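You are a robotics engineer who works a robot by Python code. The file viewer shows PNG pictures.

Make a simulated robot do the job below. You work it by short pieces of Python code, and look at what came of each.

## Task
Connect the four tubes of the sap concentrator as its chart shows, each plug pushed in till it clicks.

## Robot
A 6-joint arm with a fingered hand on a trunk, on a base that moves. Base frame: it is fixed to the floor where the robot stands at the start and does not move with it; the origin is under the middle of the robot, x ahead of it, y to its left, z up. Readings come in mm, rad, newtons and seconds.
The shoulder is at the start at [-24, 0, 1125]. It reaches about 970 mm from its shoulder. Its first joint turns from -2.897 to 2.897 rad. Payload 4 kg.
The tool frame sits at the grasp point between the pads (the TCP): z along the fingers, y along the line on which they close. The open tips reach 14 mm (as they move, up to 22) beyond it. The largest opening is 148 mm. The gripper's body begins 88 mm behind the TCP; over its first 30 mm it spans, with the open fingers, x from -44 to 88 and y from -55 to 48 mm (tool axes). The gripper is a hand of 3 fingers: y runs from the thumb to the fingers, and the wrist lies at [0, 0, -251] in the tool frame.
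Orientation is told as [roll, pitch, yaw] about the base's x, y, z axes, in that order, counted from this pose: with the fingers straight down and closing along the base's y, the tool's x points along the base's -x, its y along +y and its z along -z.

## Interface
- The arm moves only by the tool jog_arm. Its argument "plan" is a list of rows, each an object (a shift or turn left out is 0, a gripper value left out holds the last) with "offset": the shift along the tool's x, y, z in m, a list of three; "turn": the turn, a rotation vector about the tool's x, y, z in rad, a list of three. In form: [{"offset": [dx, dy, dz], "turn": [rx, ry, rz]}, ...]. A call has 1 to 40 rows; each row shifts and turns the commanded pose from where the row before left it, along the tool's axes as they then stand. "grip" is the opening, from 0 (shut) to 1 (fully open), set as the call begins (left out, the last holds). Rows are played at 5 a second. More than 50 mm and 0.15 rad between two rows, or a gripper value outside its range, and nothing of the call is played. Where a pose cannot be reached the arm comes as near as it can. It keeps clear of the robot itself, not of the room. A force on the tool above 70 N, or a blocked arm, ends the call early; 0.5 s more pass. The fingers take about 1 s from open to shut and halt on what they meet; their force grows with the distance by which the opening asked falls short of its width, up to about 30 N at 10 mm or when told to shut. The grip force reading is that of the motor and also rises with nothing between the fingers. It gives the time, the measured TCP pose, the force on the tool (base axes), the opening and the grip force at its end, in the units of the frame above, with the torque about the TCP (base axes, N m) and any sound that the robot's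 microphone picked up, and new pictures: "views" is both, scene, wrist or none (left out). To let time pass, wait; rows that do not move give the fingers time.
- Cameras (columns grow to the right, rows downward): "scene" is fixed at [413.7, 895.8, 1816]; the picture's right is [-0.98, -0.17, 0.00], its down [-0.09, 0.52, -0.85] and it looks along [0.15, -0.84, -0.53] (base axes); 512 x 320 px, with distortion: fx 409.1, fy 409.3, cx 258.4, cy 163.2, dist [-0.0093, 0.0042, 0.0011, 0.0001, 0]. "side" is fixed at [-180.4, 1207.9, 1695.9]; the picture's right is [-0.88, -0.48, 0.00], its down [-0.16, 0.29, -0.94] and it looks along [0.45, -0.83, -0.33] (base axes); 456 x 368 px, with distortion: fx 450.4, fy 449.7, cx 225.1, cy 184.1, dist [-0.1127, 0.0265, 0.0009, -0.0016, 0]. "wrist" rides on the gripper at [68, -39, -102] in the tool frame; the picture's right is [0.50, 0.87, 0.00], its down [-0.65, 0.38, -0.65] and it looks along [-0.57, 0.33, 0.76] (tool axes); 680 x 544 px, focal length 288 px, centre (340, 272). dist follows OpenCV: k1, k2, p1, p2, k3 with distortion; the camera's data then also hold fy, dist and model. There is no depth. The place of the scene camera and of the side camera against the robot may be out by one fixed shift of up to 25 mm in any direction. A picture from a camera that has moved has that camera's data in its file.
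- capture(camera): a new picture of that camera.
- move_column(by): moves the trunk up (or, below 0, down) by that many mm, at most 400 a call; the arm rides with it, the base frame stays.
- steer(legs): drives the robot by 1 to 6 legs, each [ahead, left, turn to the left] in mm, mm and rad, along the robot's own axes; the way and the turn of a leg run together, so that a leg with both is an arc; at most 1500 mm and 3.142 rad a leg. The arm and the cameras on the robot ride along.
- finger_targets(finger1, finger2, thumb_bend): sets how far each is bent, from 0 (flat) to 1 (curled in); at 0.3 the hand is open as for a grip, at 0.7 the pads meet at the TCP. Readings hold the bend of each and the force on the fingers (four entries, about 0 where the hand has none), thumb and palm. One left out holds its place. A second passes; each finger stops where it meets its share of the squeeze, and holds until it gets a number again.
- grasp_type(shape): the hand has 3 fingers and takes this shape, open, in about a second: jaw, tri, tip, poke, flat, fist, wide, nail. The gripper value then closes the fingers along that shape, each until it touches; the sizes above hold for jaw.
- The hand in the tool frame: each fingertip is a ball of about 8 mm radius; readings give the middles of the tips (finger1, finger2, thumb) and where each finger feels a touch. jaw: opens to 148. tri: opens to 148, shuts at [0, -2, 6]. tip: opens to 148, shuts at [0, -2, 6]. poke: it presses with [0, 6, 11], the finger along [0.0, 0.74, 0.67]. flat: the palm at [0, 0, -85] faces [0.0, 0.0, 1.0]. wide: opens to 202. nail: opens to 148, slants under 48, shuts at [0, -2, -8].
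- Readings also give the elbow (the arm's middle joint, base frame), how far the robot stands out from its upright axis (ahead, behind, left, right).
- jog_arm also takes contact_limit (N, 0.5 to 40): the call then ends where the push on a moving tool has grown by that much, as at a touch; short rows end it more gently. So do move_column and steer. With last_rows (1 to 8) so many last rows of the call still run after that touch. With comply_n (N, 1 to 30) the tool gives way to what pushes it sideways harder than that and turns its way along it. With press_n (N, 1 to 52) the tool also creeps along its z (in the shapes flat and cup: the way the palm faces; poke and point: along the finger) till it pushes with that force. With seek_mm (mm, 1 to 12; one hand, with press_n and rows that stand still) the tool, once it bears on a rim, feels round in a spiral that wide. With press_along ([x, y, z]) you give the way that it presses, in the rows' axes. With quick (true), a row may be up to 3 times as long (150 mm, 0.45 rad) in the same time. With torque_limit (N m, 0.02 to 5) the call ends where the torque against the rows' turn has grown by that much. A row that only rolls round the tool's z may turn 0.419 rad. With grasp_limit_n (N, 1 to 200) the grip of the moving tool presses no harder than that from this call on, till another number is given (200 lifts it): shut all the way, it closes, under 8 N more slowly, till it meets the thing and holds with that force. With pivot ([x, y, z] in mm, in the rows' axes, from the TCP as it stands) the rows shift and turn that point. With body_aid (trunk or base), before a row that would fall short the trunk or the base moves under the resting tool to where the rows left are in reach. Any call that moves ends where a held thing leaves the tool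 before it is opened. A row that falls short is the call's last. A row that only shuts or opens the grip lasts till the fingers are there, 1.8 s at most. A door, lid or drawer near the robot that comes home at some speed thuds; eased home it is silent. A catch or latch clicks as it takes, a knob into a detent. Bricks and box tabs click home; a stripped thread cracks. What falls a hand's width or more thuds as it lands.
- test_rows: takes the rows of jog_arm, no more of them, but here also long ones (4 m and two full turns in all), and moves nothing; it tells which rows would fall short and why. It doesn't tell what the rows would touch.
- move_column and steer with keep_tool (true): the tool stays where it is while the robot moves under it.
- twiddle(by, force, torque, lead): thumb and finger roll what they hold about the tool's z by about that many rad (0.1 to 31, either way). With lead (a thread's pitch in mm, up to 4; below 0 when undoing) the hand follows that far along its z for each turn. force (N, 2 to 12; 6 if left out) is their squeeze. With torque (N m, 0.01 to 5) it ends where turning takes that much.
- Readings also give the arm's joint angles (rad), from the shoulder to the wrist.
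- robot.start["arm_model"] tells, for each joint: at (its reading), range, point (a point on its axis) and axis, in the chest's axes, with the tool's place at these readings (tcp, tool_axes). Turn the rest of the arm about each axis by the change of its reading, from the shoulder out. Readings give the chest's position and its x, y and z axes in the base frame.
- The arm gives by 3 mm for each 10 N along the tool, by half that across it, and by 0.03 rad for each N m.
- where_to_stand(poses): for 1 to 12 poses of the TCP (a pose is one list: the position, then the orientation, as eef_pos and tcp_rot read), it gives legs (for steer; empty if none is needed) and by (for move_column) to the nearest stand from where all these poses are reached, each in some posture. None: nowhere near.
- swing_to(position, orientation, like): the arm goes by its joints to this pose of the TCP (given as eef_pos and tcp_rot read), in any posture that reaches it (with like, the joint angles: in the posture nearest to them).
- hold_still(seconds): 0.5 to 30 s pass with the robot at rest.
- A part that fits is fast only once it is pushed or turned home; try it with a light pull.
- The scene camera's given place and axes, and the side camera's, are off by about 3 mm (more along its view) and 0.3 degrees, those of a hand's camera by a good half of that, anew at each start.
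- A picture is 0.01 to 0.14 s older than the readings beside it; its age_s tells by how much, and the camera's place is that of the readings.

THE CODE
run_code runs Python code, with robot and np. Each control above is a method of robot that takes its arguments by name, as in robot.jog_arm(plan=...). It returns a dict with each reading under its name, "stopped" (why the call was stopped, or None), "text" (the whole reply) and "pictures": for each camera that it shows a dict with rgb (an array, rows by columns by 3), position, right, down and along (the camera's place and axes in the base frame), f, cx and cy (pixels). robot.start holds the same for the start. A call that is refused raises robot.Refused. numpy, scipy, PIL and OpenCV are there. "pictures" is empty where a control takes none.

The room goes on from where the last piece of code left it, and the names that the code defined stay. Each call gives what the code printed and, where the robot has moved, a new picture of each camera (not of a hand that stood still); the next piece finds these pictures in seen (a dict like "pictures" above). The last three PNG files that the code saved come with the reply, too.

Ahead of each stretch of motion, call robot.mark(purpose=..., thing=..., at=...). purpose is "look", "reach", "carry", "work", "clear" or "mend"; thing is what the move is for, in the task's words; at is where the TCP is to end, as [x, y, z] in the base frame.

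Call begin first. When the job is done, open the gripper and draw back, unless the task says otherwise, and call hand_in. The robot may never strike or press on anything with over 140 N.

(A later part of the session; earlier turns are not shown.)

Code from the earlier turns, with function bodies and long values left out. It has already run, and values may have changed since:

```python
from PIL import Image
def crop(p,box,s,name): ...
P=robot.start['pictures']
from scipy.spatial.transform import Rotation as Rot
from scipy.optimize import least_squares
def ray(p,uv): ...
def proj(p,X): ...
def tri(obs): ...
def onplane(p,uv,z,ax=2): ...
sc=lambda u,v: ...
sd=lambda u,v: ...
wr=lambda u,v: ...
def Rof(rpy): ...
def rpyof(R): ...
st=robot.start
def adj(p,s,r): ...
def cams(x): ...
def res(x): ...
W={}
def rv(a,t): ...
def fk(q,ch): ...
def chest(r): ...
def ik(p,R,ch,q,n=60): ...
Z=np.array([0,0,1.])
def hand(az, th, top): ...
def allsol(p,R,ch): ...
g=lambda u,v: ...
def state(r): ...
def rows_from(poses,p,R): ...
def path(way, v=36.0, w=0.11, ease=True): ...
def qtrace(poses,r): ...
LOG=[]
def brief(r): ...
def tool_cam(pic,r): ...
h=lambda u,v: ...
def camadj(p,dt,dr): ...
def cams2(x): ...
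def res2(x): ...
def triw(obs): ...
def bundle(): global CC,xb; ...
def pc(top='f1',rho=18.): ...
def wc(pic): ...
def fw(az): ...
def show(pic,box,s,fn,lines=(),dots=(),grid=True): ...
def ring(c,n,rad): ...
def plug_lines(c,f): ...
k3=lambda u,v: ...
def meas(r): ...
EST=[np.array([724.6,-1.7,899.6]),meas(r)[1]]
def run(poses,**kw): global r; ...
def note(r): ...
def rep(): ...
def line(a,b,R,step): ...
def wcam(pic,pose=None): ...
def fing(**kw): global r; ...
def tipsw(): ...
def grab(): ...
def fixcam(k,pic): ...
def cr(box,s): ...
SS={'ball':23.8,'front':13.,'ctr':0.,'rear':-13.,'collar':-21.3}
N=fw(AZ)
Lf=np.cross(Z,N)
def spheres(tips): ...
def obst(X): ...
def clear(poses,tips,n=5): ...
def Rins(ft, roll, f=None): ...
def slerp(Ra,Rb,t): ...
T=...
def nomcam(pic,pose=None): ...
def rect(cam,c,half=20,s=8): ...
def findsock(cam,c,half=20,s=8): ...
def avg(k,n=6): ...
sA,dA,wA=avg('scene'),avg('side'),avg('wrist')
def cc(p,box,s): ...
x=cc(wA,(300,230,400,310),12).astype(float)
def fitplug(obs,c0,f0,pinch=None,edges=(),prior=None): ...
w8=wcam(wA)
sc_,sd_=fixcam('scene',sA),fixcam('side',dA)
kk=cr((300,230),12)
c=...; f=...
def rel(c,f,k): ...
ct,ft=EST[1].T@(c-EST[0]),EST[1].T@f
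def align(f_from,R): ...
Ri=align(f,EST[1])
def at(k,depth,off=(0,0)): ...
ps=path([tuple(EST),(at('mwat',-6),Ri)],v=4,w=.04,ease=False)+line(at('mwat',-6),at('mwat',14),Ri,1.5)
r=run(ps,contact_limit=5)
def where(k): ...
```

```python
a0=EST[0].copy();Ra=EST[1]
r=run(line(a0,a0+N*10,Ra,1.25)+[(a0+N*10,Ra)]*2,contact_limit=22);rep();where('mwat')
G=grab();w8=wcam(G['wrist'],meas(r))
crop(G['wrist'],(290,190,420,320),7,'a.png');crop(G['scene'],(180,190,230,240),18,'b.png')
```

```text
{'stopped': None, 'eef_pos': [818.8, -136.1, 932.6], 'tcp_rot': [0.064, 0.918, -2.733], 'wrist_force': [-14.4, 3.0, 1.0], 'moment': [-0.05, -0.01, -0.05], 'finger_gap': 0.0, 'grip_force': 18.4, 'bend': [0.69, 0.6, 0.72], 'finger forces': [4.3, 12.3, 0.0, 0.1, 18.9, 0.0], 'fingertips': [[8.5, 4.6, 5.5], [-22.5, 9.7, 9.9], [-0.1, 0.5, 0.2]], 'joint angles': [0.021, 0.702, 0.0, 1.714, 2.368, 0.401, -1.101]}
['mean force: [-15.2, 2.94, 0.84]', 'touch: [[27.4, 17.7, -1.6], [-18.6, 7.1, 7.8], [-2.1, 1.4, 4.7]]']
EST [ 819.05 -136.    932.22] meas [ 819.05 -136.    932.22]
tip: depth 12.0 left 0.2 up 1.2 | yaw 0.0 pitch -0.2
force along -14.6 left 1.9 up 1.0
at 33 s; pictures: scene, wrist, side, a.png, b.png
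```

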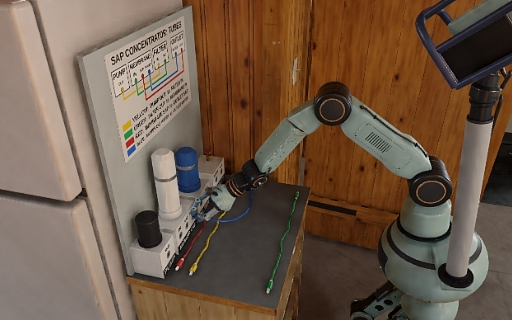

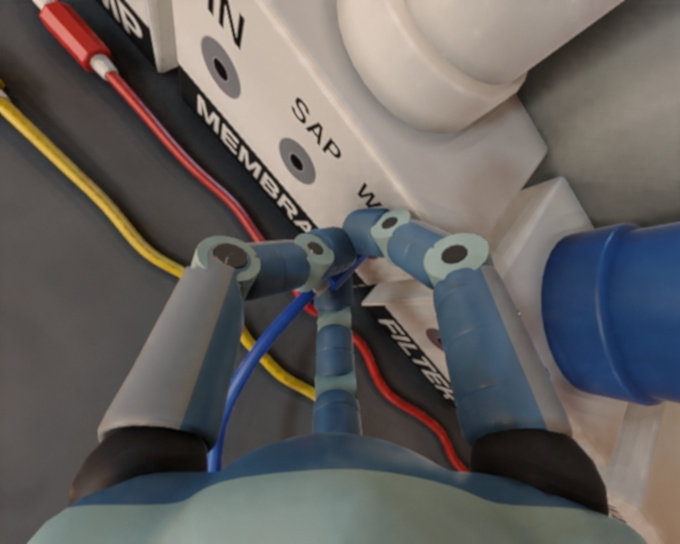

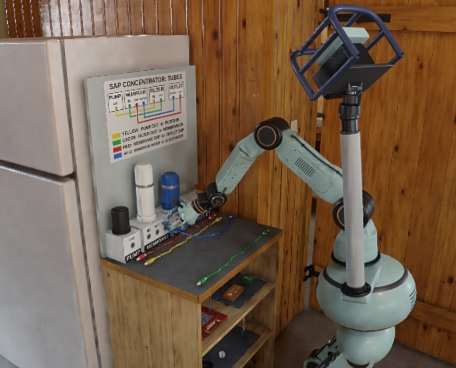

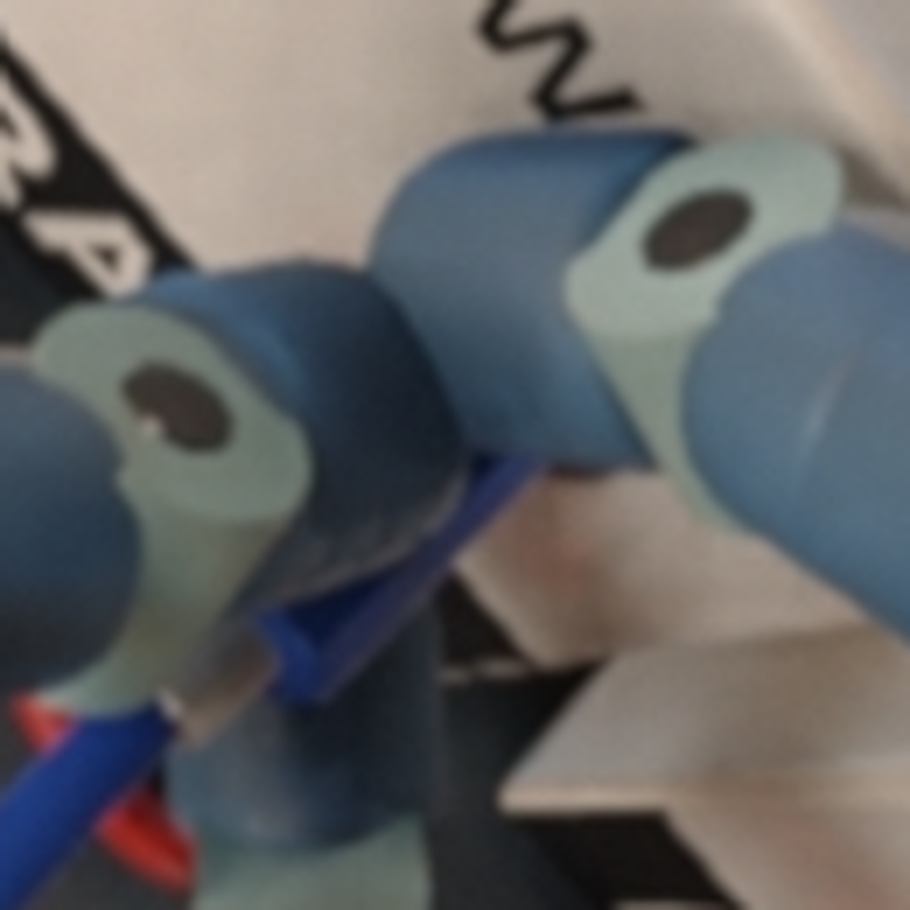

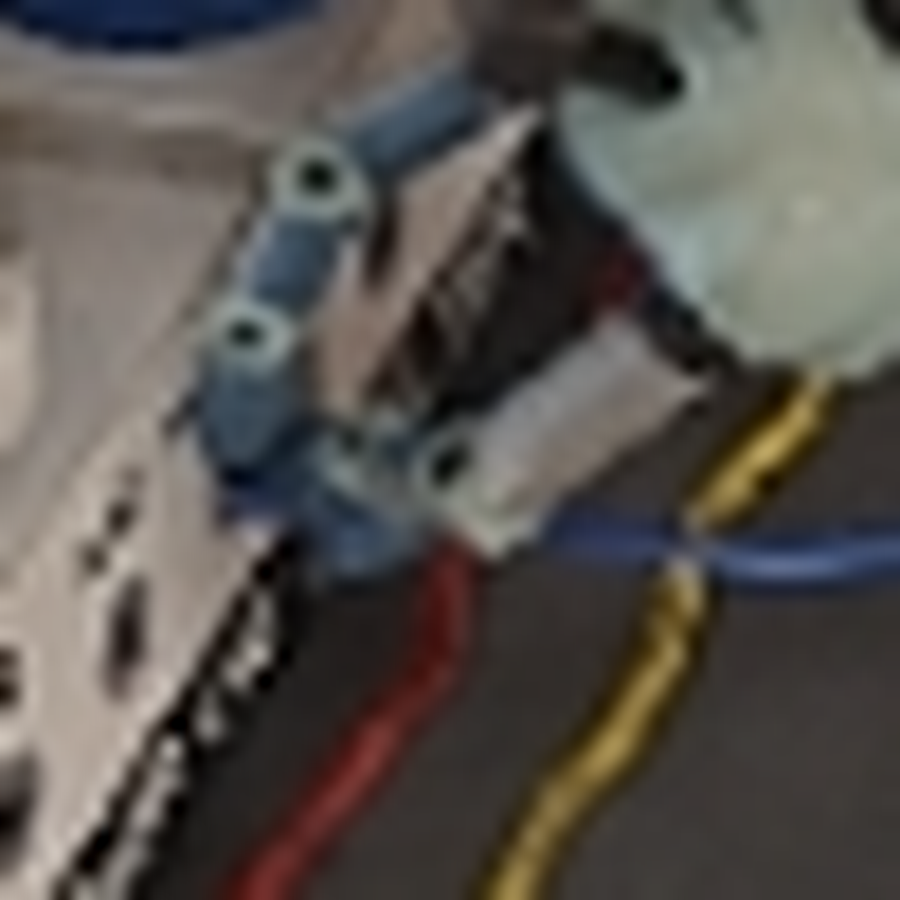

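```python
w8=wcam(G['wrist'],meas(r))
for k in('min','msap'):
    X,o,i=findsock(w8,W[k]);print(k,X-W[k],i)
k7=cr((290,190),7)
for nm,uv in(('rear corner',(305,700)),('collar corner',(195,748))):
    o,d=ray(w8,k7(*uv));A=np.stack([d,-N],1);t=np.linalg.lstsq(A,W['mwat']-o,rcond=None)[0];print(nm,t,o+d*t[0]-W['mwat']-N*t[1])
c=W['mwat']+N*(7-28)
show(w8,(290,190,420,320),7,'a.png',plug_lines(c,N)+[ring(W['mwat'],N,12)],list(tipsw()))
sc_,sd_=fixcam('scene',G['scene']),fixcam('side',G['side'])
show(sd_,(155,205,195,245),22,'b.png',plug_lines(c,N),list(tipsw()))
show(sc_,(185,195,225,235),22,'c.png',plug_lines(c,N),list(tipsw()))
print((tipsw()-W['mwat'])@np.stack([N,Lf,Z],1))
```

```text
min [ 0.18  2.33 -3.46] (55, array([-2.33,  3.46, 12.17]), np.float64(0.06))
msap [ 0.12  1.53 -3.83] (58, array([-1.54,  3.83, 12.31]), np.float64(0.06))
rear corner [139.43 -32.65] [-0.4  -5.12  1.42]
collar corner [137.13 -40.49] [-0.16 -2.    0.5 ]
[[-12.95   6.87  17.76]
 [-24.24  -5.17  -9.33]
 [-23.17   6.48  13.98]]
at 33 s; pictures: a.png, b.png, c.png
```

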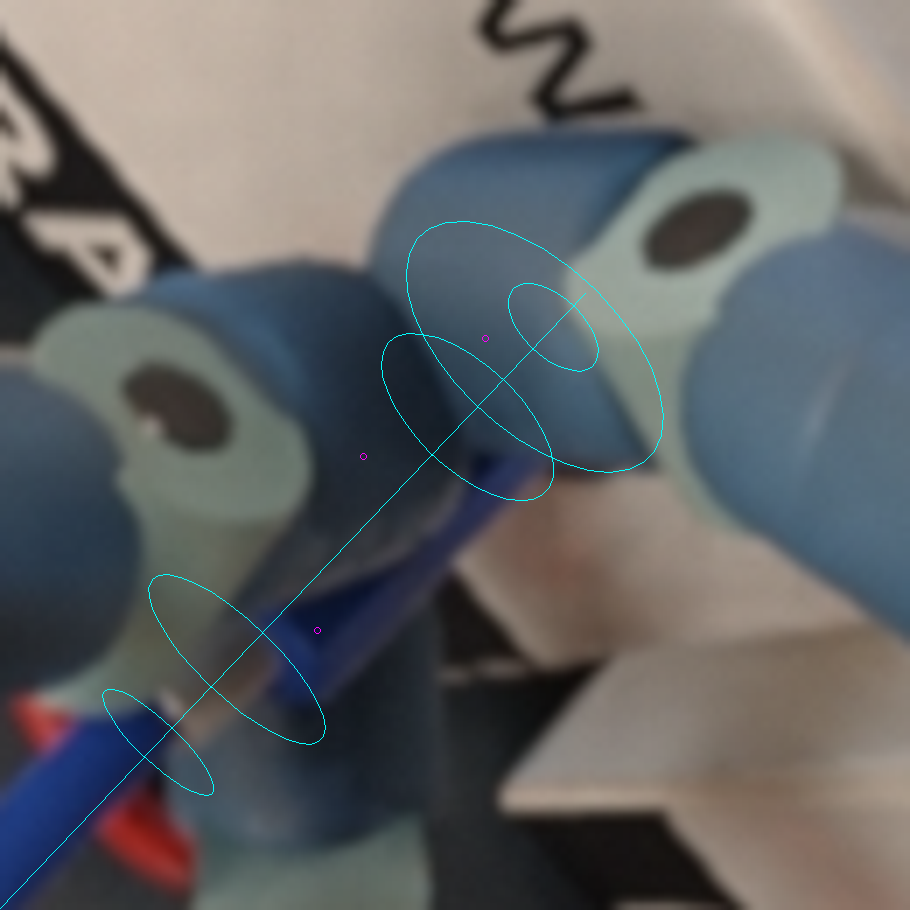

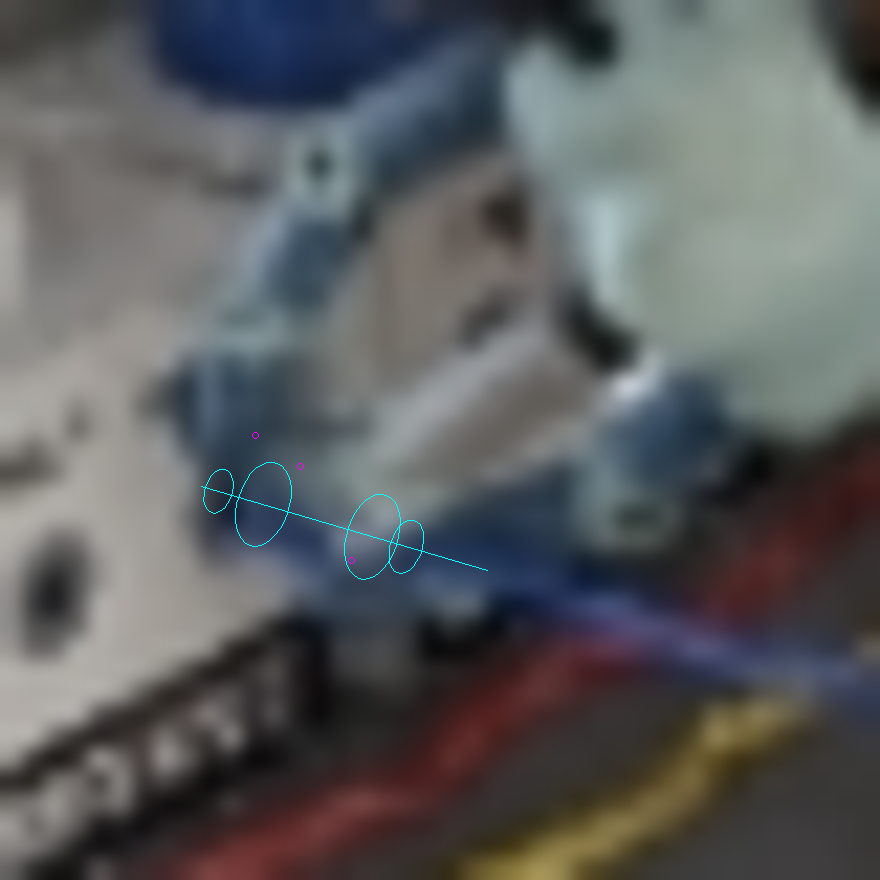

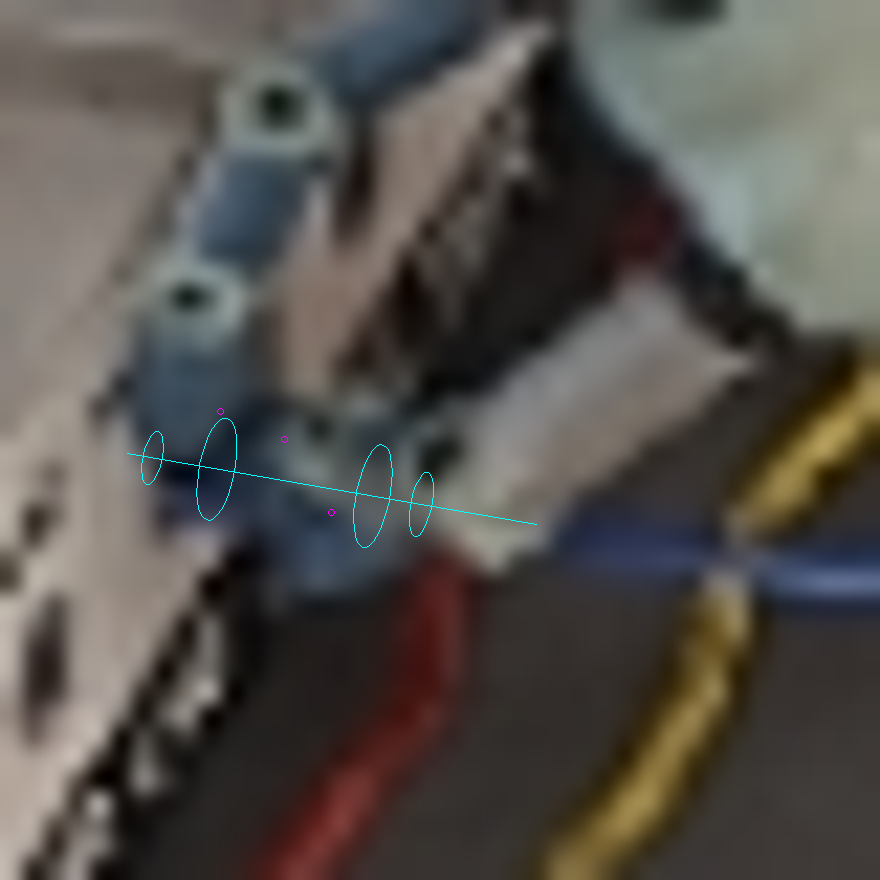

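```python
pm=meas(r);print('f1 touch rel. to face',(pm[0]+pm[1]@[27.4,17.7,-1.6]-W['mwat'])@N)
cmd=a0+N*10;EST[:]=[cmd.copy(),Ra]
r=run(line(cmd,cmd+N*7,Ra,1.2)+[(cmd+N*7,Ra)]*2,contact_limit=16);rep();where('mwat')
G=grab();crop(G['wrist'],(290,190,420,320),7,'a.png')
```

```text
f1 touch rel. to face -2.449570325799619
{'stopped': 'stopped in row 7: the held thing left the tool; the commanded pose is now the measured one', 'eef_pos': [819.3, -136.3, 932.3], 'tcp_rot': [0.073, 0.926, -2.728], 'wrist_force': [-12.0, 4.0, -0.4], 'moment': [-0.07, -0.23, -0.06], 'finger_gap': 0.0, 'grip_force': 22.8, 'bend': [0.69, 0.6, 0.72], 'finger forces': [11.1, 13.9, 0.0, 0.0, 19.8, 0.0], 'fingertips': [[9.2, 4.8, 5.0], [-22.5, 9.7, 9.9], [-0.1, 0.5, 0.2]], 'joint angles': [0.021, 0.702, 0.0, 1.719, 2.393, 0.412, -1.127]}
['touch: [[27.9, 17.6, -3.1], [-17.7, 8.7, 8.3], [-1.6, 0.5, 5.5]]', 'stopped in row 7: the held thing left the tool; the commanded pose is now the measured one']
EST [ 819.96 -136.16  932.26] meas [ 819.96 -136.16  932.26]
tip: depth 13.0 left 0.0 up 1.6 | yaw -0.1 pitch 0.3
force along -12.3 left 3.0 up -0.4
at 35 s; pictures: scene, wrist, side, a.png
```

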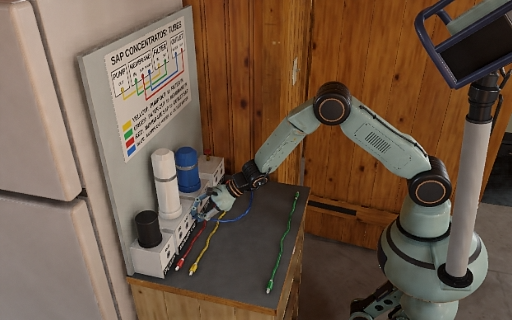

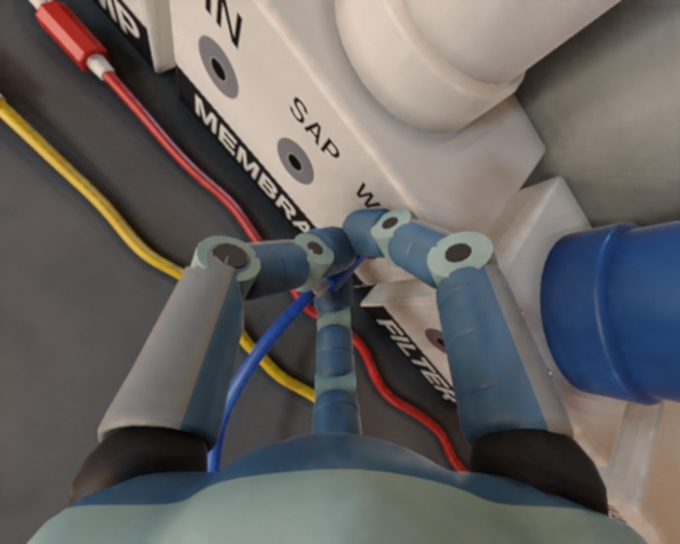

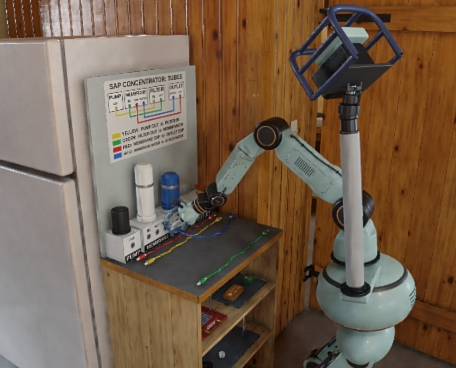

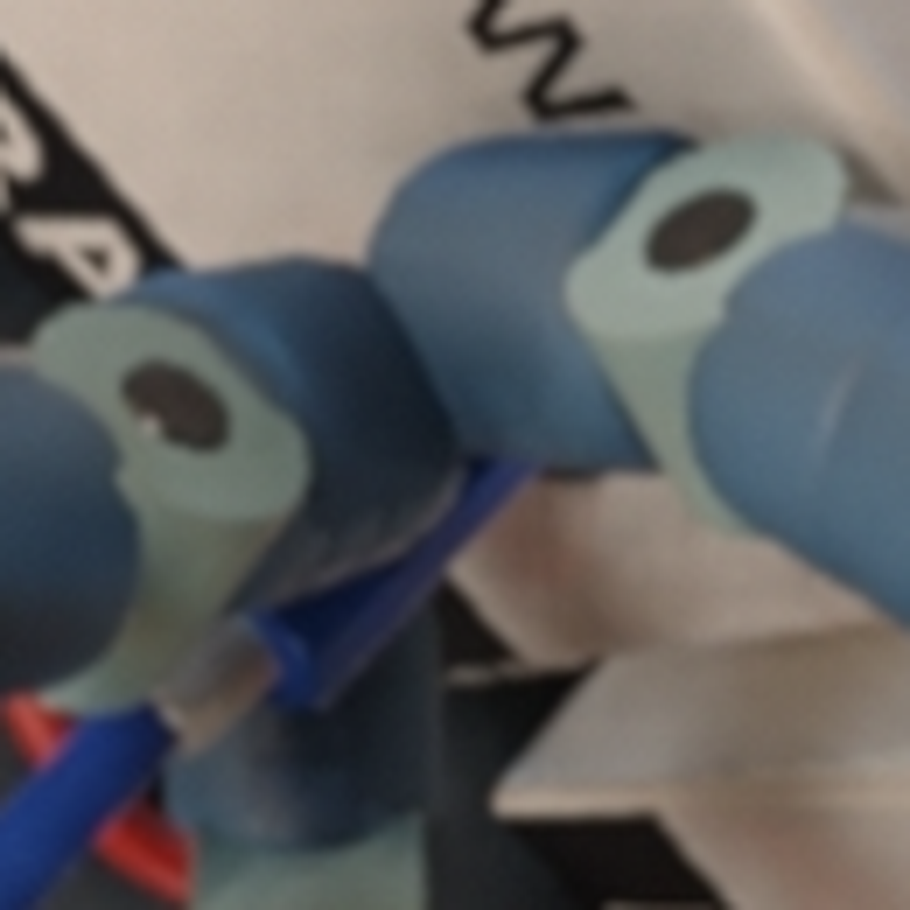

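```python
for x in LOG[-3:]:print([k for k in x if k not in st], x['text'][-420:],'\n')
fing(finger1=.80);rep();where('mwat')
G=grab();crop(G['wrist'],(290,190,420,320),7,'a.png')
```

```text
['touch', "joints allow a turn about the tool's z of", 'stopped in row 17'] l's z of: [4.189, -1.92]
trunk travel left (down, up): [-275.0, 42.0]
robot x, y, heading: [130.6, -190.2, 0.001]
stands out: [711.0, 278.0, 360.0, 260.0]
chest position: [75.1, -189.0, 1128.6]
chest axes: [[0.9912, 0.0, -0.1321], [0.0, 1.0, 0.0], [0.1321, 0.0, 0.9912]]
stopped in row 17: the force on the tool changed by as much as was asked; the commanded pose now lies on the row's line, as far along as the tool got 

['mean force', 'touch', "joints allow a turn about the tool's z of"] 4, 4.7]]
joint angles: [0.021, 0.702, 0.0, 1.714, 2.368, 0.401, -1.101]
elbow: [407.1, -198.4, 1347.6]
joints allow a turn about the tool's z of: [4.014, -1.92]
trunk travel left (down, up): [-275.0, 42.0]
robot x, y, heading: [130.5, -190.2, 0.001]
stands out: [714.0, 279.0, 360.0, 260.0]
chest position: [73.4, -188.8, 1129.2]
chest axes: [[0.9914, 0.0001, -0.1307], [-0.0001, 1.0, -0.0003], [0.1307, 0.0003, 0.9914]] 

['touch', "joints allow a turn about the tool's z of", 'stopped in row 7'] 1, -198.4, 1347.6]
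joints allow a turn about the tool's z of: [4.014, -1.92]
trunk travel left (down, up): [-275.0, 42.0]
robot x, y, heading: [130.8, -190.2, 0.001]
stands out: [713.0, 279.0, 360.0, 260.0]
chest position: [74.5, -188.8, 1128.9]
chest axes: [[0.9914, 0.0, -0.1309], [0.0, 1.0, -0.0003], [0.1309, 0.0003, 0.9914]]
stopped in row 7: the held thing left the tool; the commanded pose is now the measured one 

{'stopped': None, 'eef_pos': [821.1, -136.2, 932.4], 'tcp_rot': [0.065, 0.923, -2.732], 'wrist_force': [-10.2, 3.7, 0.1], 'moment': [-0.03, -0.07, 0.01], 'finger_gap': 0.0, 'grip_force': 9.2, 'bend': [0.7, 0.6, 0.72], 'finger forces': [4.9, 13.2, 0.0, 0.0, 0.0, 0.0], 'fingertips': [[7.4, 4.3, 4.6], [-22.5, 9.7, 9.9], [-0.1, 0.5, 0.2]], 'joint angles': [0.023, 0.702, 0.0, 1.716, 2.372, 0.408, -1.108]}
['mean force: [-11.0, 3.67, 0.87]', 'touch: [[26.5, 16.8, -3.1], [-18.3, 7.2, 8.3], -]']
EST [ 819.96 -136.16  932.26] meas [ 820.61 -136.4   932.09]
tip: depth 13.6 left -0.1 up 1.2 | yaw 0.1 pitch 0.0
force along -10.5 left 2.9 up 0.1
at 36 s; pictures: scene, wrist, side, a.png
```

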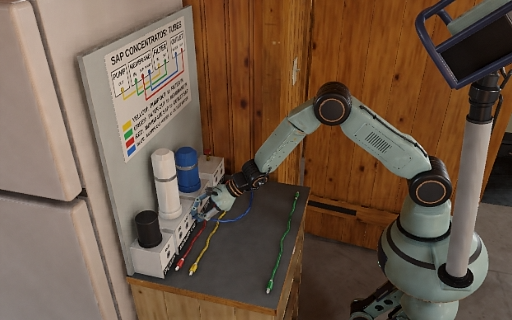

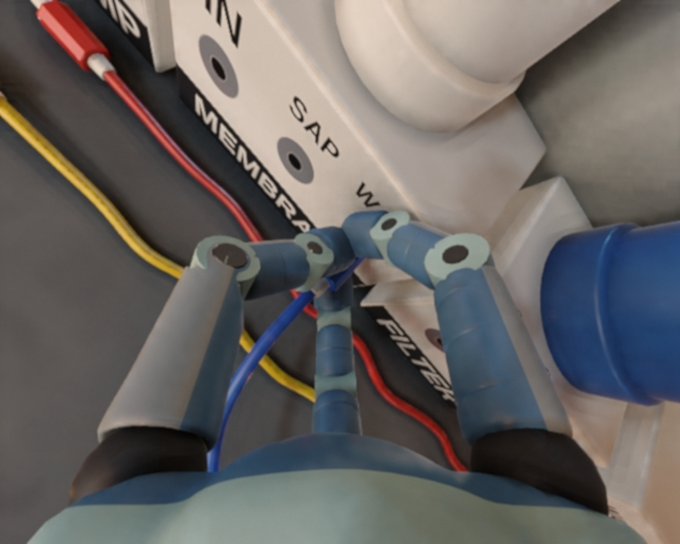

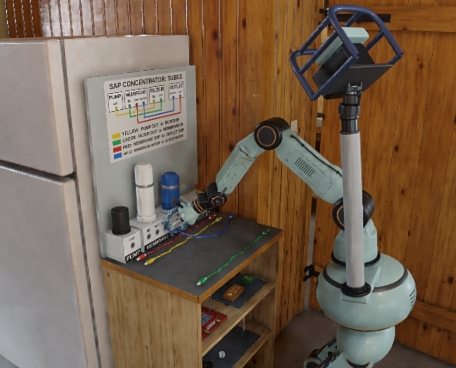

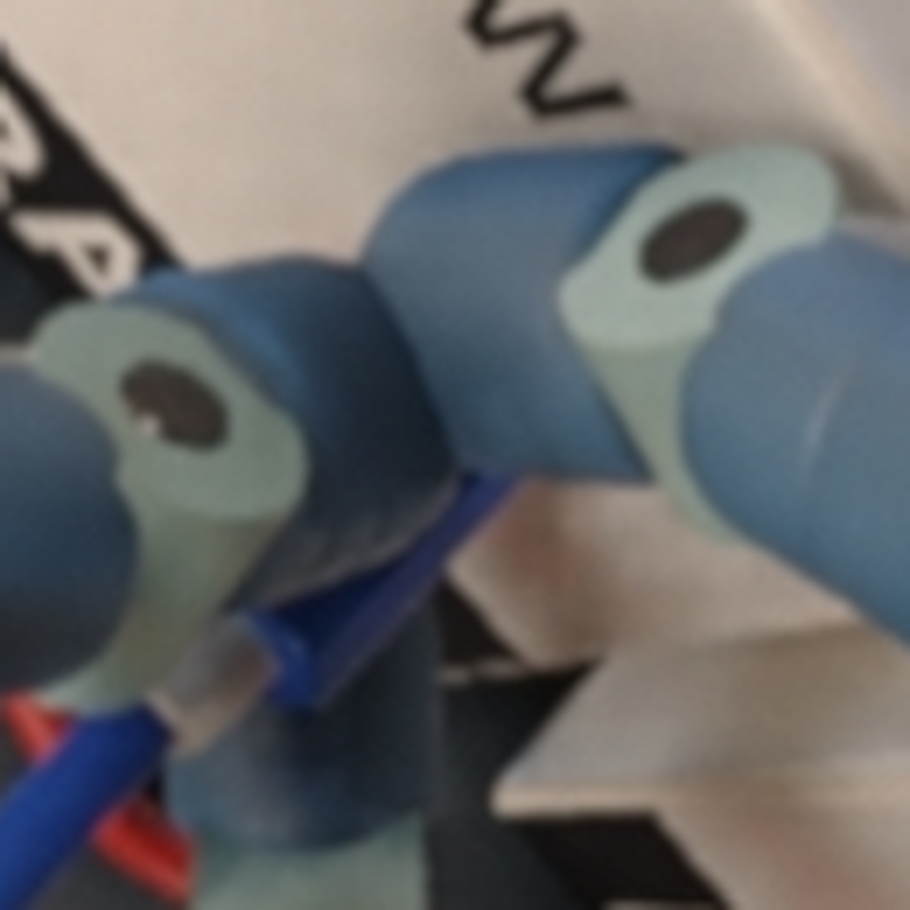

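```python
robot.mark(purpose="mend",thing="blue plug in MEMBRANE WATER",at=list(map(float,EST[0]-N*13)))
fing(finger1=.68,finger2=.575,thumb_bend=.70);rep()
a0=meas(r)[0];EST[0]=(EST[0]+a0)/2;Ra=EST[1]
r=run(line(EST[0],EST[0]-N*12-Z*1.5,Ra,4));rep()
G=grab();w8=wcam(G['wrist'])
print((tipsw()-W['mwat'])@np.stack([N,Lf,Z],1))
for k in('min','msap'):
    X,o,i=findsock(w8,W[k]);print(k,X-W[k],i)
show(w8,(290,170,440,320),6,'a.png',plug_lines(W['mwat']+N*(8.6-28),N)+[ring(W['mwat']-N*2.4,N,12)],list(tipsw()))
```

```text
{'stopped': None, 'eef_pos': [822.6, -136.7, 932.6], 'tcp_rot': [0.072, 0.926, -2.727], 'wrist_force': [-8.7, 2.6, 2.2], 'moment': [-0.1, -0.24, -0.06], 'finger_gap': 0.0, 'grip_force': 5.1, 'bend': [0.71, 0.58, 0.7], 'finger forces': [9.0, 0.2, 0.1, 0.0, 0.0, 0.1], 'fingertips': [[7.4, 3.6, 4.6], [-27.3, 12.3, 10.1], [0.0, -8.9, 5.9]], 'joint angles': [0.023, 0.703, 0.0, 1.714, 2.382, 0.412, -1.121]}
['mean force: [-9.08, 2.93, 0.45]', 'touch: [[27.2, 15.8, -2.4], -, -]']
EST [ 819.96 -136.16  932.26] meas [ 822.17 -136.71  932.75]
{'stopped': None, 'eef_pos': [812.4, -137.2, 929.0], 'tcp_rot': [0.064, 0.922, -2.734], 'wrist_force': [0.5, 0.0, 0.9], 'moment': [0.02, 0.0, -0.01], 'finger_gap': 0.4, 'grip_force': 0.0, 'bend': [0.69, 0.58, 0.7], 'finger forces': [0.0, 0.0, 0.0, 0.0, 0.0, 0.0], 'fingertips': [[8.6, 4.6, 5.4], [-26.0, 11.2, 8.3], [-0.5, -8.0, 6.1]], 'joint angles': [0.023, 0.689, 0.0, 1.752, 2.412, 0.426, -1.15]}
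[]
EST [ 810.15 -136.06  930.59] meas [ 812.6  -137.4   929.63]
[[-19.31   4.95  15.35]
 [-32.88  -9.88 -13.72]
 [-28.96  14.02   7.18]]
min [ 0.3   3.86 -3.65] (36, array([-3.87,  3.65, 12.32]), np.float64(0.06))
msap [ 0.2   2.48 -3.83] (50, array([-2.49,  3.83, 12.42]), np.float64(0.08))
at 39 s; pictures: scene, wrist, side, a.png
```

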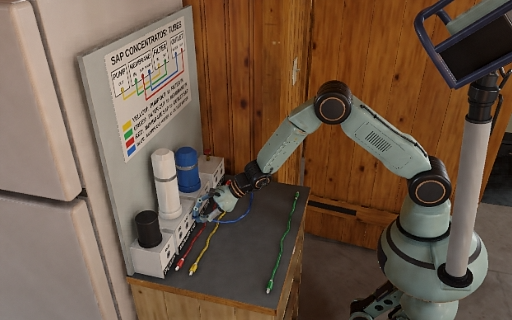

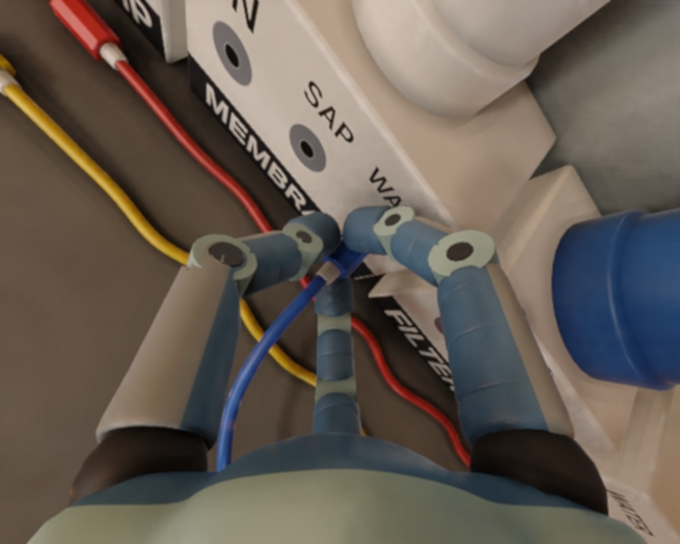

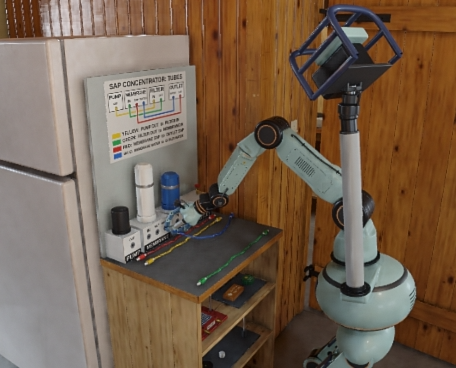

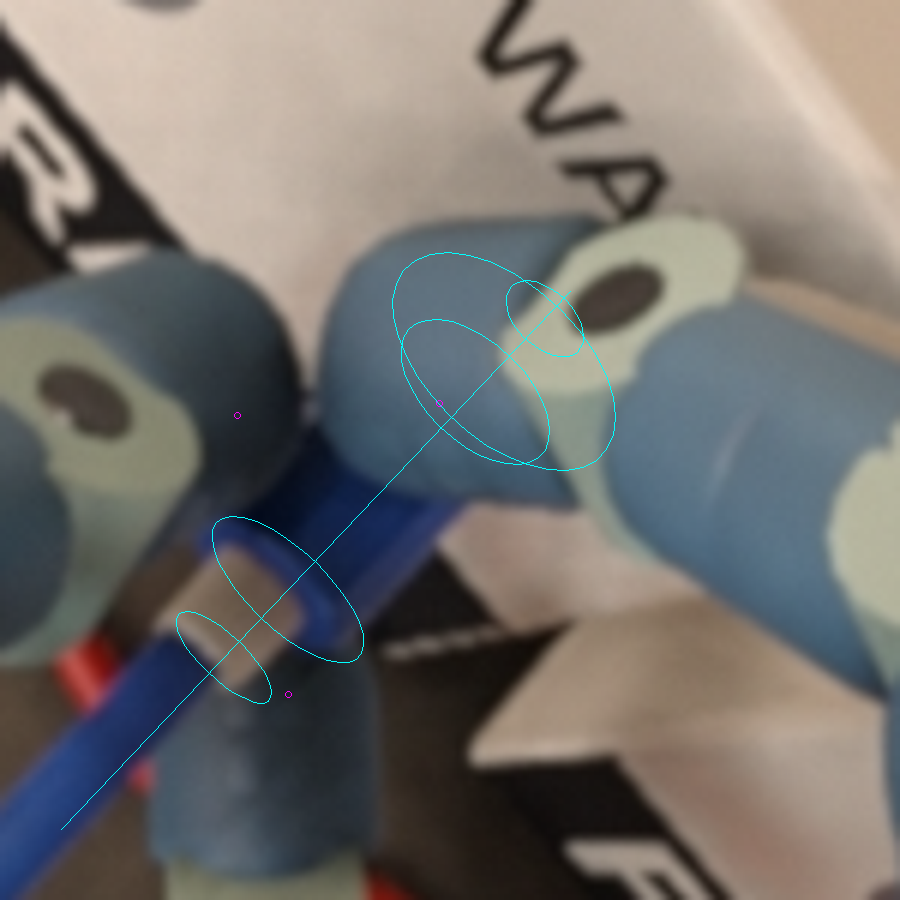

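```python
EST[:]=list(meas(r));w8=wcam(G['wrist'])
Bf=np.stack([N,Lf,Z],1)
for k in('min','msap'):
    X,o,i=findsock(w8,W[k]);print(k,(X-W[k])@Bf,i)
k6=cr((290,170),6)
def onaxis(cam,uv,k):
    o,d=ray(cam,uv);A=np.stack([d,-N],1);t=np.linalg.lstsq(A,W[k]-o,rcond=None)[0];return round(t[1],1),((o+d*t[0]-W[k]-N*t[1])@Bf).round(1)
print('collar rear',onaxis(w8,k6(198,657),'mwat'),'body rear',onaxis(w8,k6(272,580),'mwat'))
print((tipsw()-W['mwat'])@Bf)
pm=meas(LOG[-2]);print('face by touch',(pm[0]+pm[1]@[27.2,15.8,-2.4]-W['mwat'])@N)
```

```text
min [-0.    0.6  -0.96] (72, array([-0.6 ,  0.96, 11.93]), np.float64(0.09))
msap [-0.    0.69 -1.16] (72, array([-0.69,  1.16, 12.05]), np.float64(0.07))
collar rear (np.float64(-39.7), array([-0. ,  0.6, -0.1])) body rear (np.float64(-30.6), array([ 0. ,  0.6, -0.1]))
[[-19.31   4.95  15.35]
 [-32.88  -9.88 -13.72]
 [-28.96  14.02   7.18]]
face by touch -1.0232463619153183
at 39 s; pictures: none, as the robot has not moved
```

```python
Ra=EST[1];a0=EST[0]-N*6.5+Lf*1-Z*1.2
r=run(line(EST[0],a0,Ra,4))
fing(finger2=.78,thumb_bend=.82);rep();print((tipsw()-W['mwat'])@Bf)
G=grab();crop(G['wrist'],(290,190,420,320),7,'a.png')
```

```text
{'stopped': None, 'eef_pos': [804.0, -130.5, 928.3], 'tcp_rot': [0.064, 0.922, -2.728], 'wrist_force': [-6.1, 12.0, -0.2], 'moment': [0.04, -0.07, 0.02], 'finger_gap': 0.6, 'grip_force': 11.2, 'bend': [0.67, 0.67, 0.83], 'finger forces': [0.0, 3.6, 0.1, 0.1, 18.8, 0.1], 'fingertips': [[11.1, 6.4, 6.6], [-14.8, 4.9, 4.6], [0.2, 7.6, -4.8]], 'joint angles': [0.014, 0.681, 0.0, 1.782, 2.443, 0.442, -1.182]}
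['mean force: [-3.4, 6.0, 0.22]', 'touch: [-, [-12.9, 10.0, 1.2], [-2.7, 12.2, 2.5]]']
EST [ 806.04 -135.78  928.59] meas [ 803.67 -129.28  929.01]
[[-25.87  11.89  16.06]
 [-41.76   5.21  -3.43]
 [-39.49   4.04  14.29]]
at 41 s; pictures: scene, wrist, side, a.png
```

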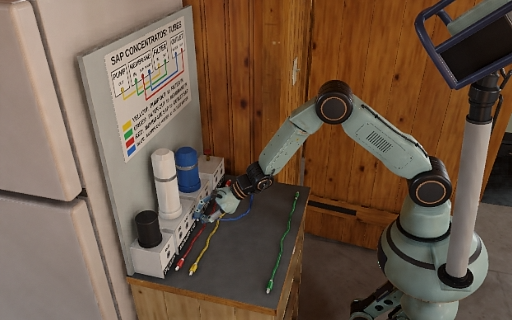

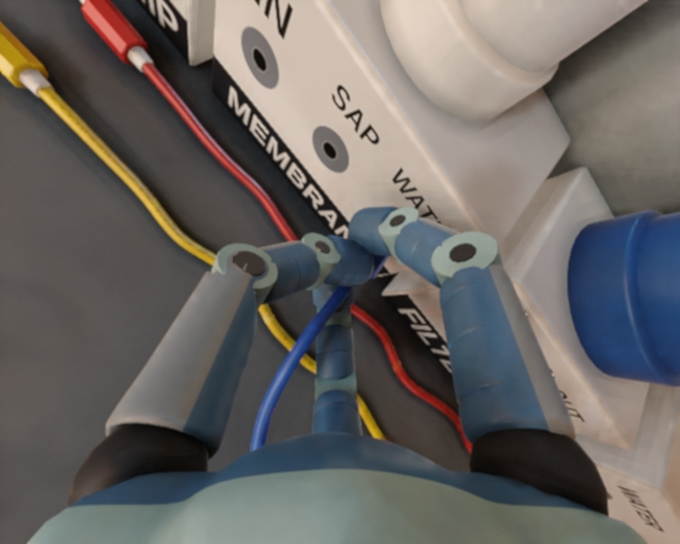

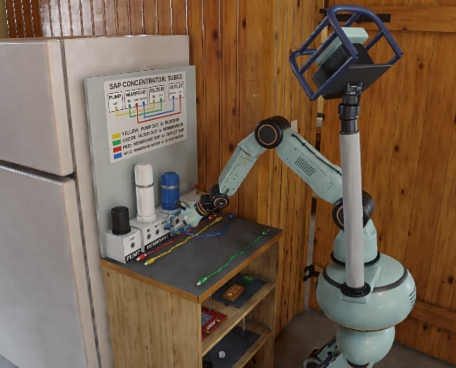

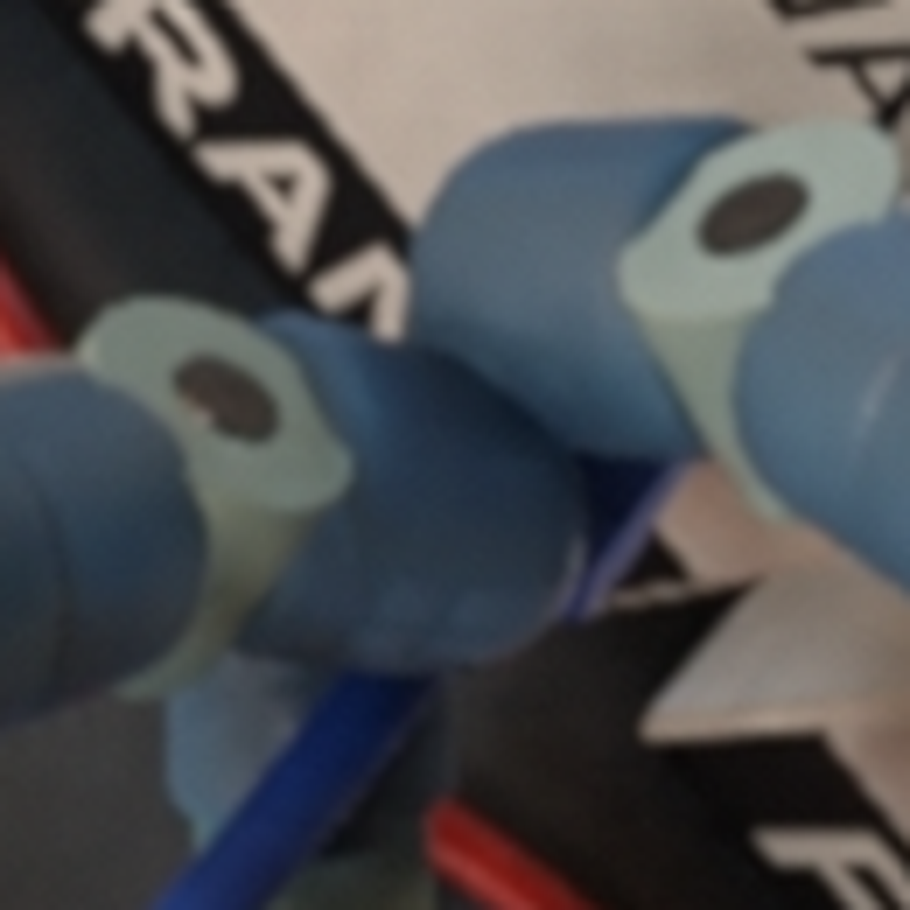

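```python
r=run([(a0+Lf*3,Ra),(a0+Lf*6,Ra),(a0+Lf*6,Ra),(a0+Lf*6,Ra)]);rep();print((tipsw()-W['mwat'])@Bf, np.array(r['wrist_force'])@Bf)
G=grab();w8=wcam(G['wrist'],meas(r))
show(w8,(290,190,420,320),7,'a.png',plug_lines(W['mwat']+N*(10.4-28),N),list(tipsw()))
sc_,sd_=fixcam('scene',G['scene']),fixcam('side',G['side'])
show(sd_,(155,205,195,245),22,'b.png',plug_lines(W['mwat']+N*(10.4-28),N),list(tipsw()))
show(sc_,(185,195,225,235),22,'c.png',plug_lines(W['mwat']+N*(10.4-28),N),list(tipsw()))
```

```text
{'stopped': None, 'eef_pos': [804.4, -126.3, 928.4], 'tcp_rot': [0.062, 0.921, -2.732], 'wrist_force': [-5.3, 9.7, 1.1], 'moment': [0.06, -0.06, 0.06], 'finger_gap': 1.9, 'grip_force': 8.2, 'bend': [0.68, 0.71, 0.88], 'finger forces': [0.0, 0.0, 0.1, 0.1, 16.1, 0.0], 'fingertips': [[9.8, 6.5, 6.2], [-10.9, 2.5, 0.8], [-0.3, 10.9, -7.1]], 'joint angles': [0.005, 0.682, 0.0, 1.78, 2.468, 0.438, -1.199]}
['mean force: [-4.94, 8.29, -0.39]', 'touch: [-, -, [-3.8, 15.5, 0.9]]']
EST [ 806.67 -129.91  928.43] meas [ 804.5  -125.62  929.23]
[[-26.27  14.97  15.5 ]
 [-42.95  11.     2.1 ]
 [-39.52   3.89  15.63]] [-6.04  9.25  1.1 ]
at 42 s; pictures: scene, wrist, side, a.png, b.png, c.png
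```

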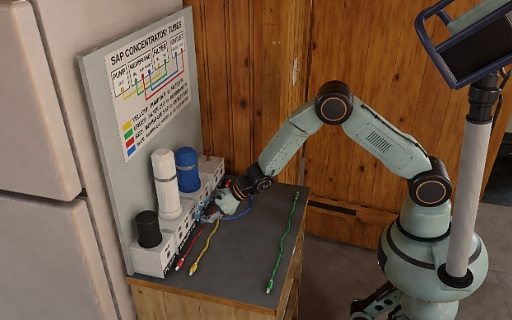

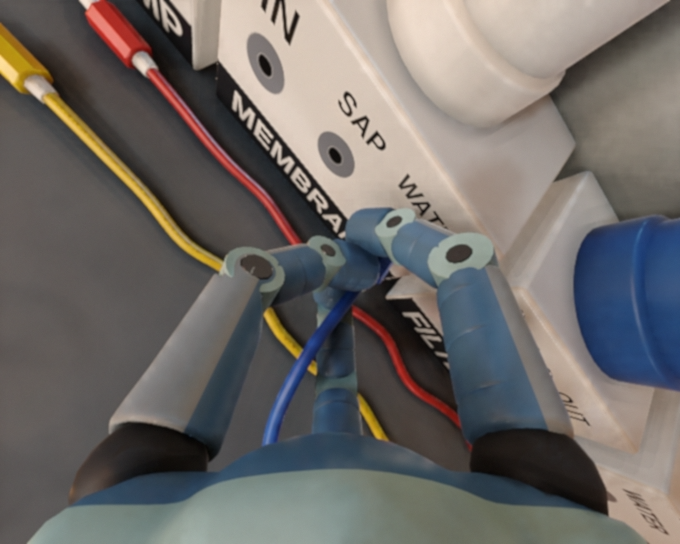

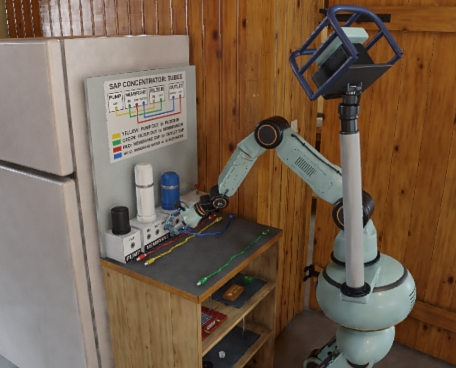

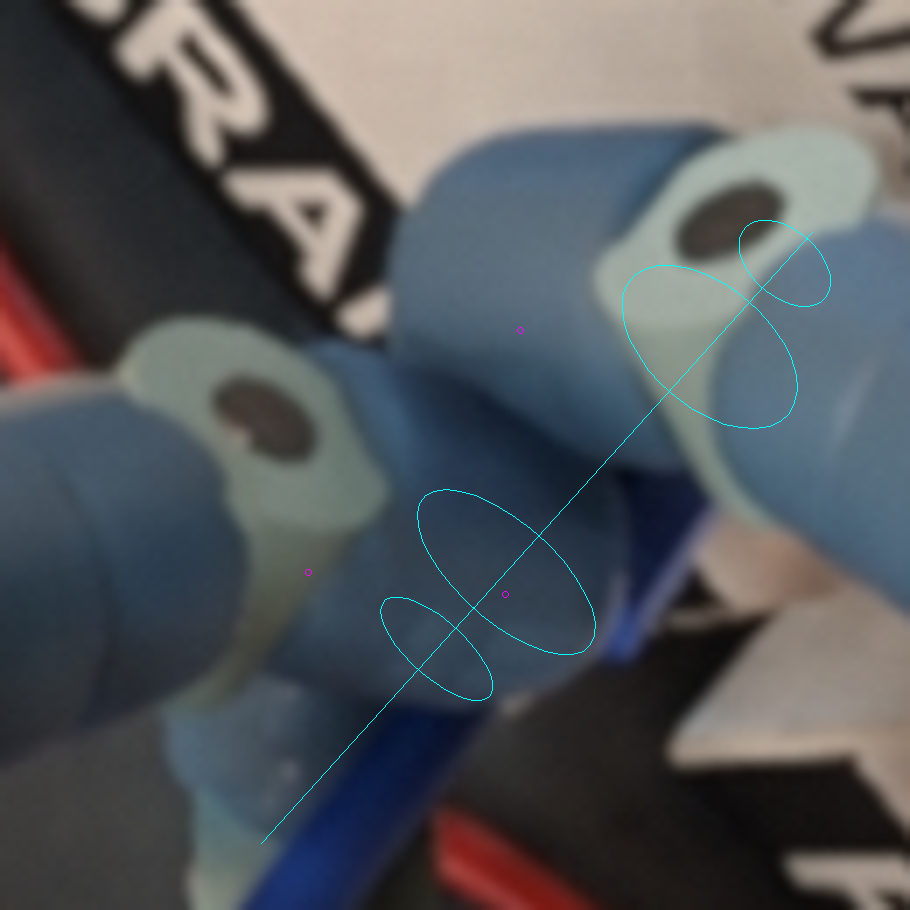

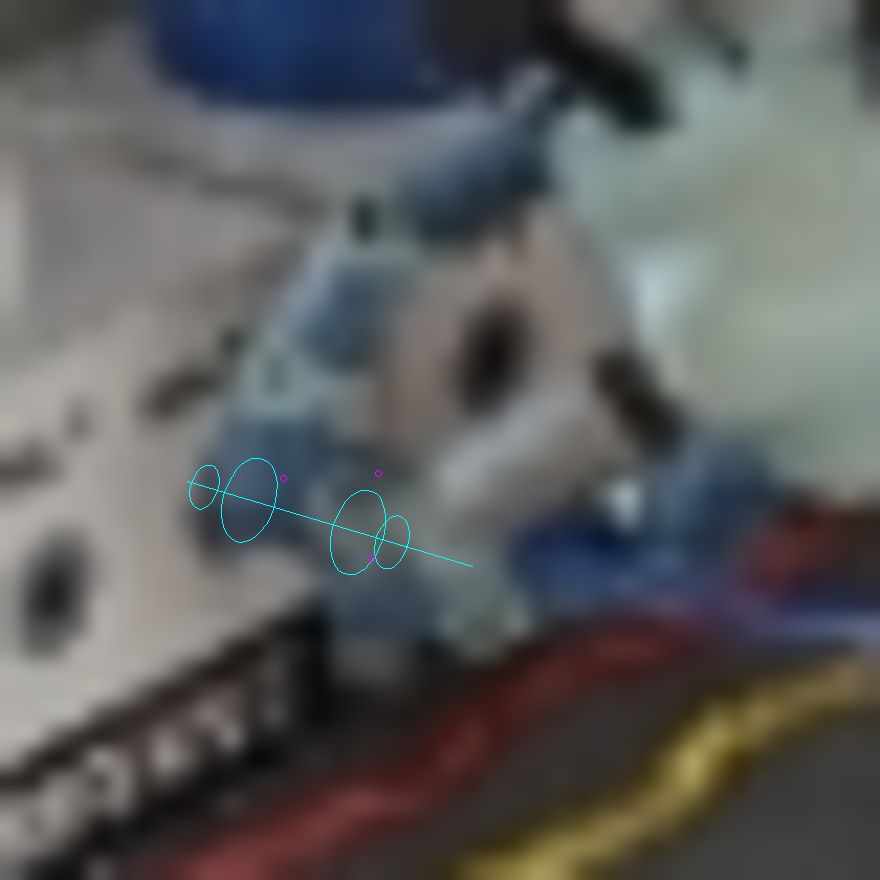

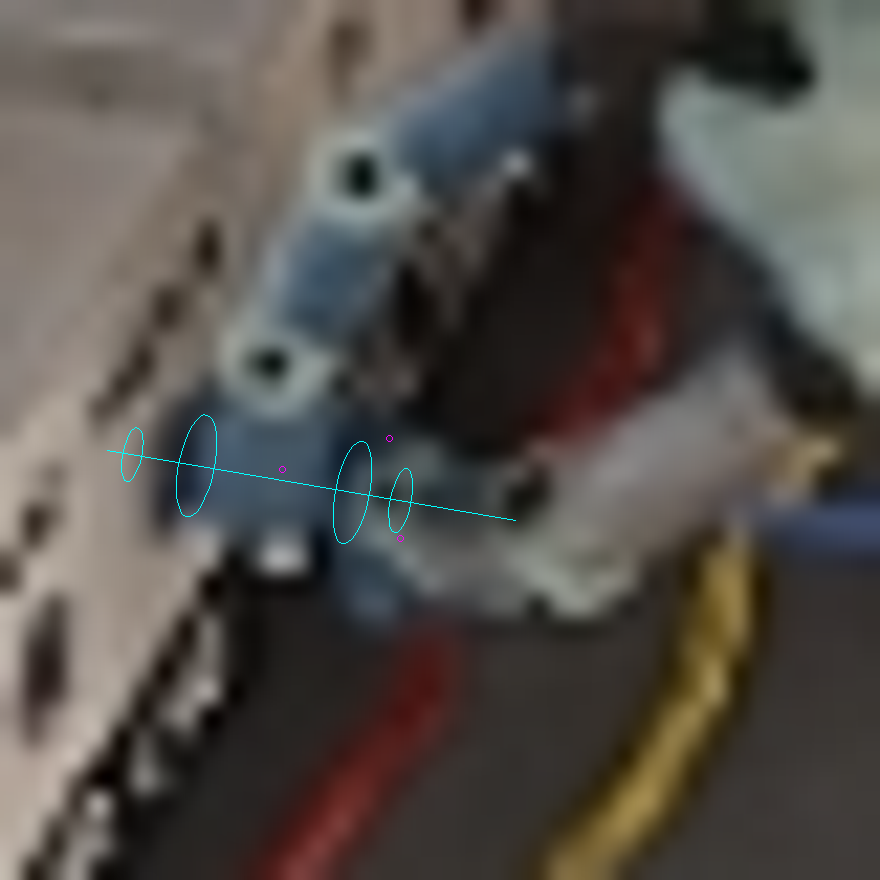

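```python
fing(thumb_bend=.64);rep()
r=run(line(EST[0],EST[0]+Lf*10.5,Ra,5.5))
fing(finger2=.56,finger1=1.0);rep();print((tipsw()-W['mwat'])@Bf)
EST[:]=list(meas(r))
G=grab();w8=wcam(G['wrist'])
show(w8,(290,170,440,320),6,'a.png',plug_lines(W['mwat']+N*(10.4-28),N)+[ring(W['mwat']-N*.7,N,12)],list(tipsw()))
crop(G['scene'],(180,180,240,240),15,'b.png')
```

```text
{'stopped': None, 'eef_pos': [805.6, -129.0, 926.7], 'tcp_rot': [0.061, 0.921, -2.737], 'wrist_force': [-2.2, 1.6, -4.7], 'moment': [0.07, -0.04, -0.03], 'finger_gap': 12.4, 'grip_force': 0.1, 'bend': [0.68, 0.75, 0.64], 'finger forces': [0.1, 0.0, 0.0, 0.0, 0.0, 0.0], 'fingertips': [[9.8, 6.5, 6.2], [-5.1, -3.3, -4.5], [-0.4, -20.0, 5.8]], 'joint angles': [0.009, 0.686, 0.0, 1.777, 2.466, 0.435, -1.196]}
['mean force: [-2.39, 3.21, -1.39]']
EST [ 806.67 -129.91  928.43] meas [ 805.64 -129.7   925.79]
{'stopped': None, 'eef_pos': [806.0, -119.9, 928.7], 'tcp_rot': [0.063, 0.919, -2.734], 'wrist_force': [-0.2, -0.9, -0.2], 'moment': [0.02, 0.02, 0.01], 'finger_gap': 20.9, 'grip_force': 0.1, 'bend': [0.9, 0.56, 0.64], 'finger forces': [0.0, 0.0, 0.1, 0.0, 0.0, 0.0], 'fingertips': [[-18.3, -9.5, -24.8], [-29.0, 16.0, 5.6], [-0.4, -20.0, 5.8]], 'joint angles': [-0.012, 0.686, 0.0, 1.772, 2.498, 0.422, -1.215]}
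['mean force: [-0.63, -0.48, -0.78]']
EST [ 807.49 -119.44  928.43] meas [ 806.4  -119.84  927.38]
[[-69.31  17.63   9.42]
 [-42.07   1.06 -16.51]
 [-41.76  41.84   4.72]]
at 45 s; pictures: scene, wrist, side, a.png, b.png
```

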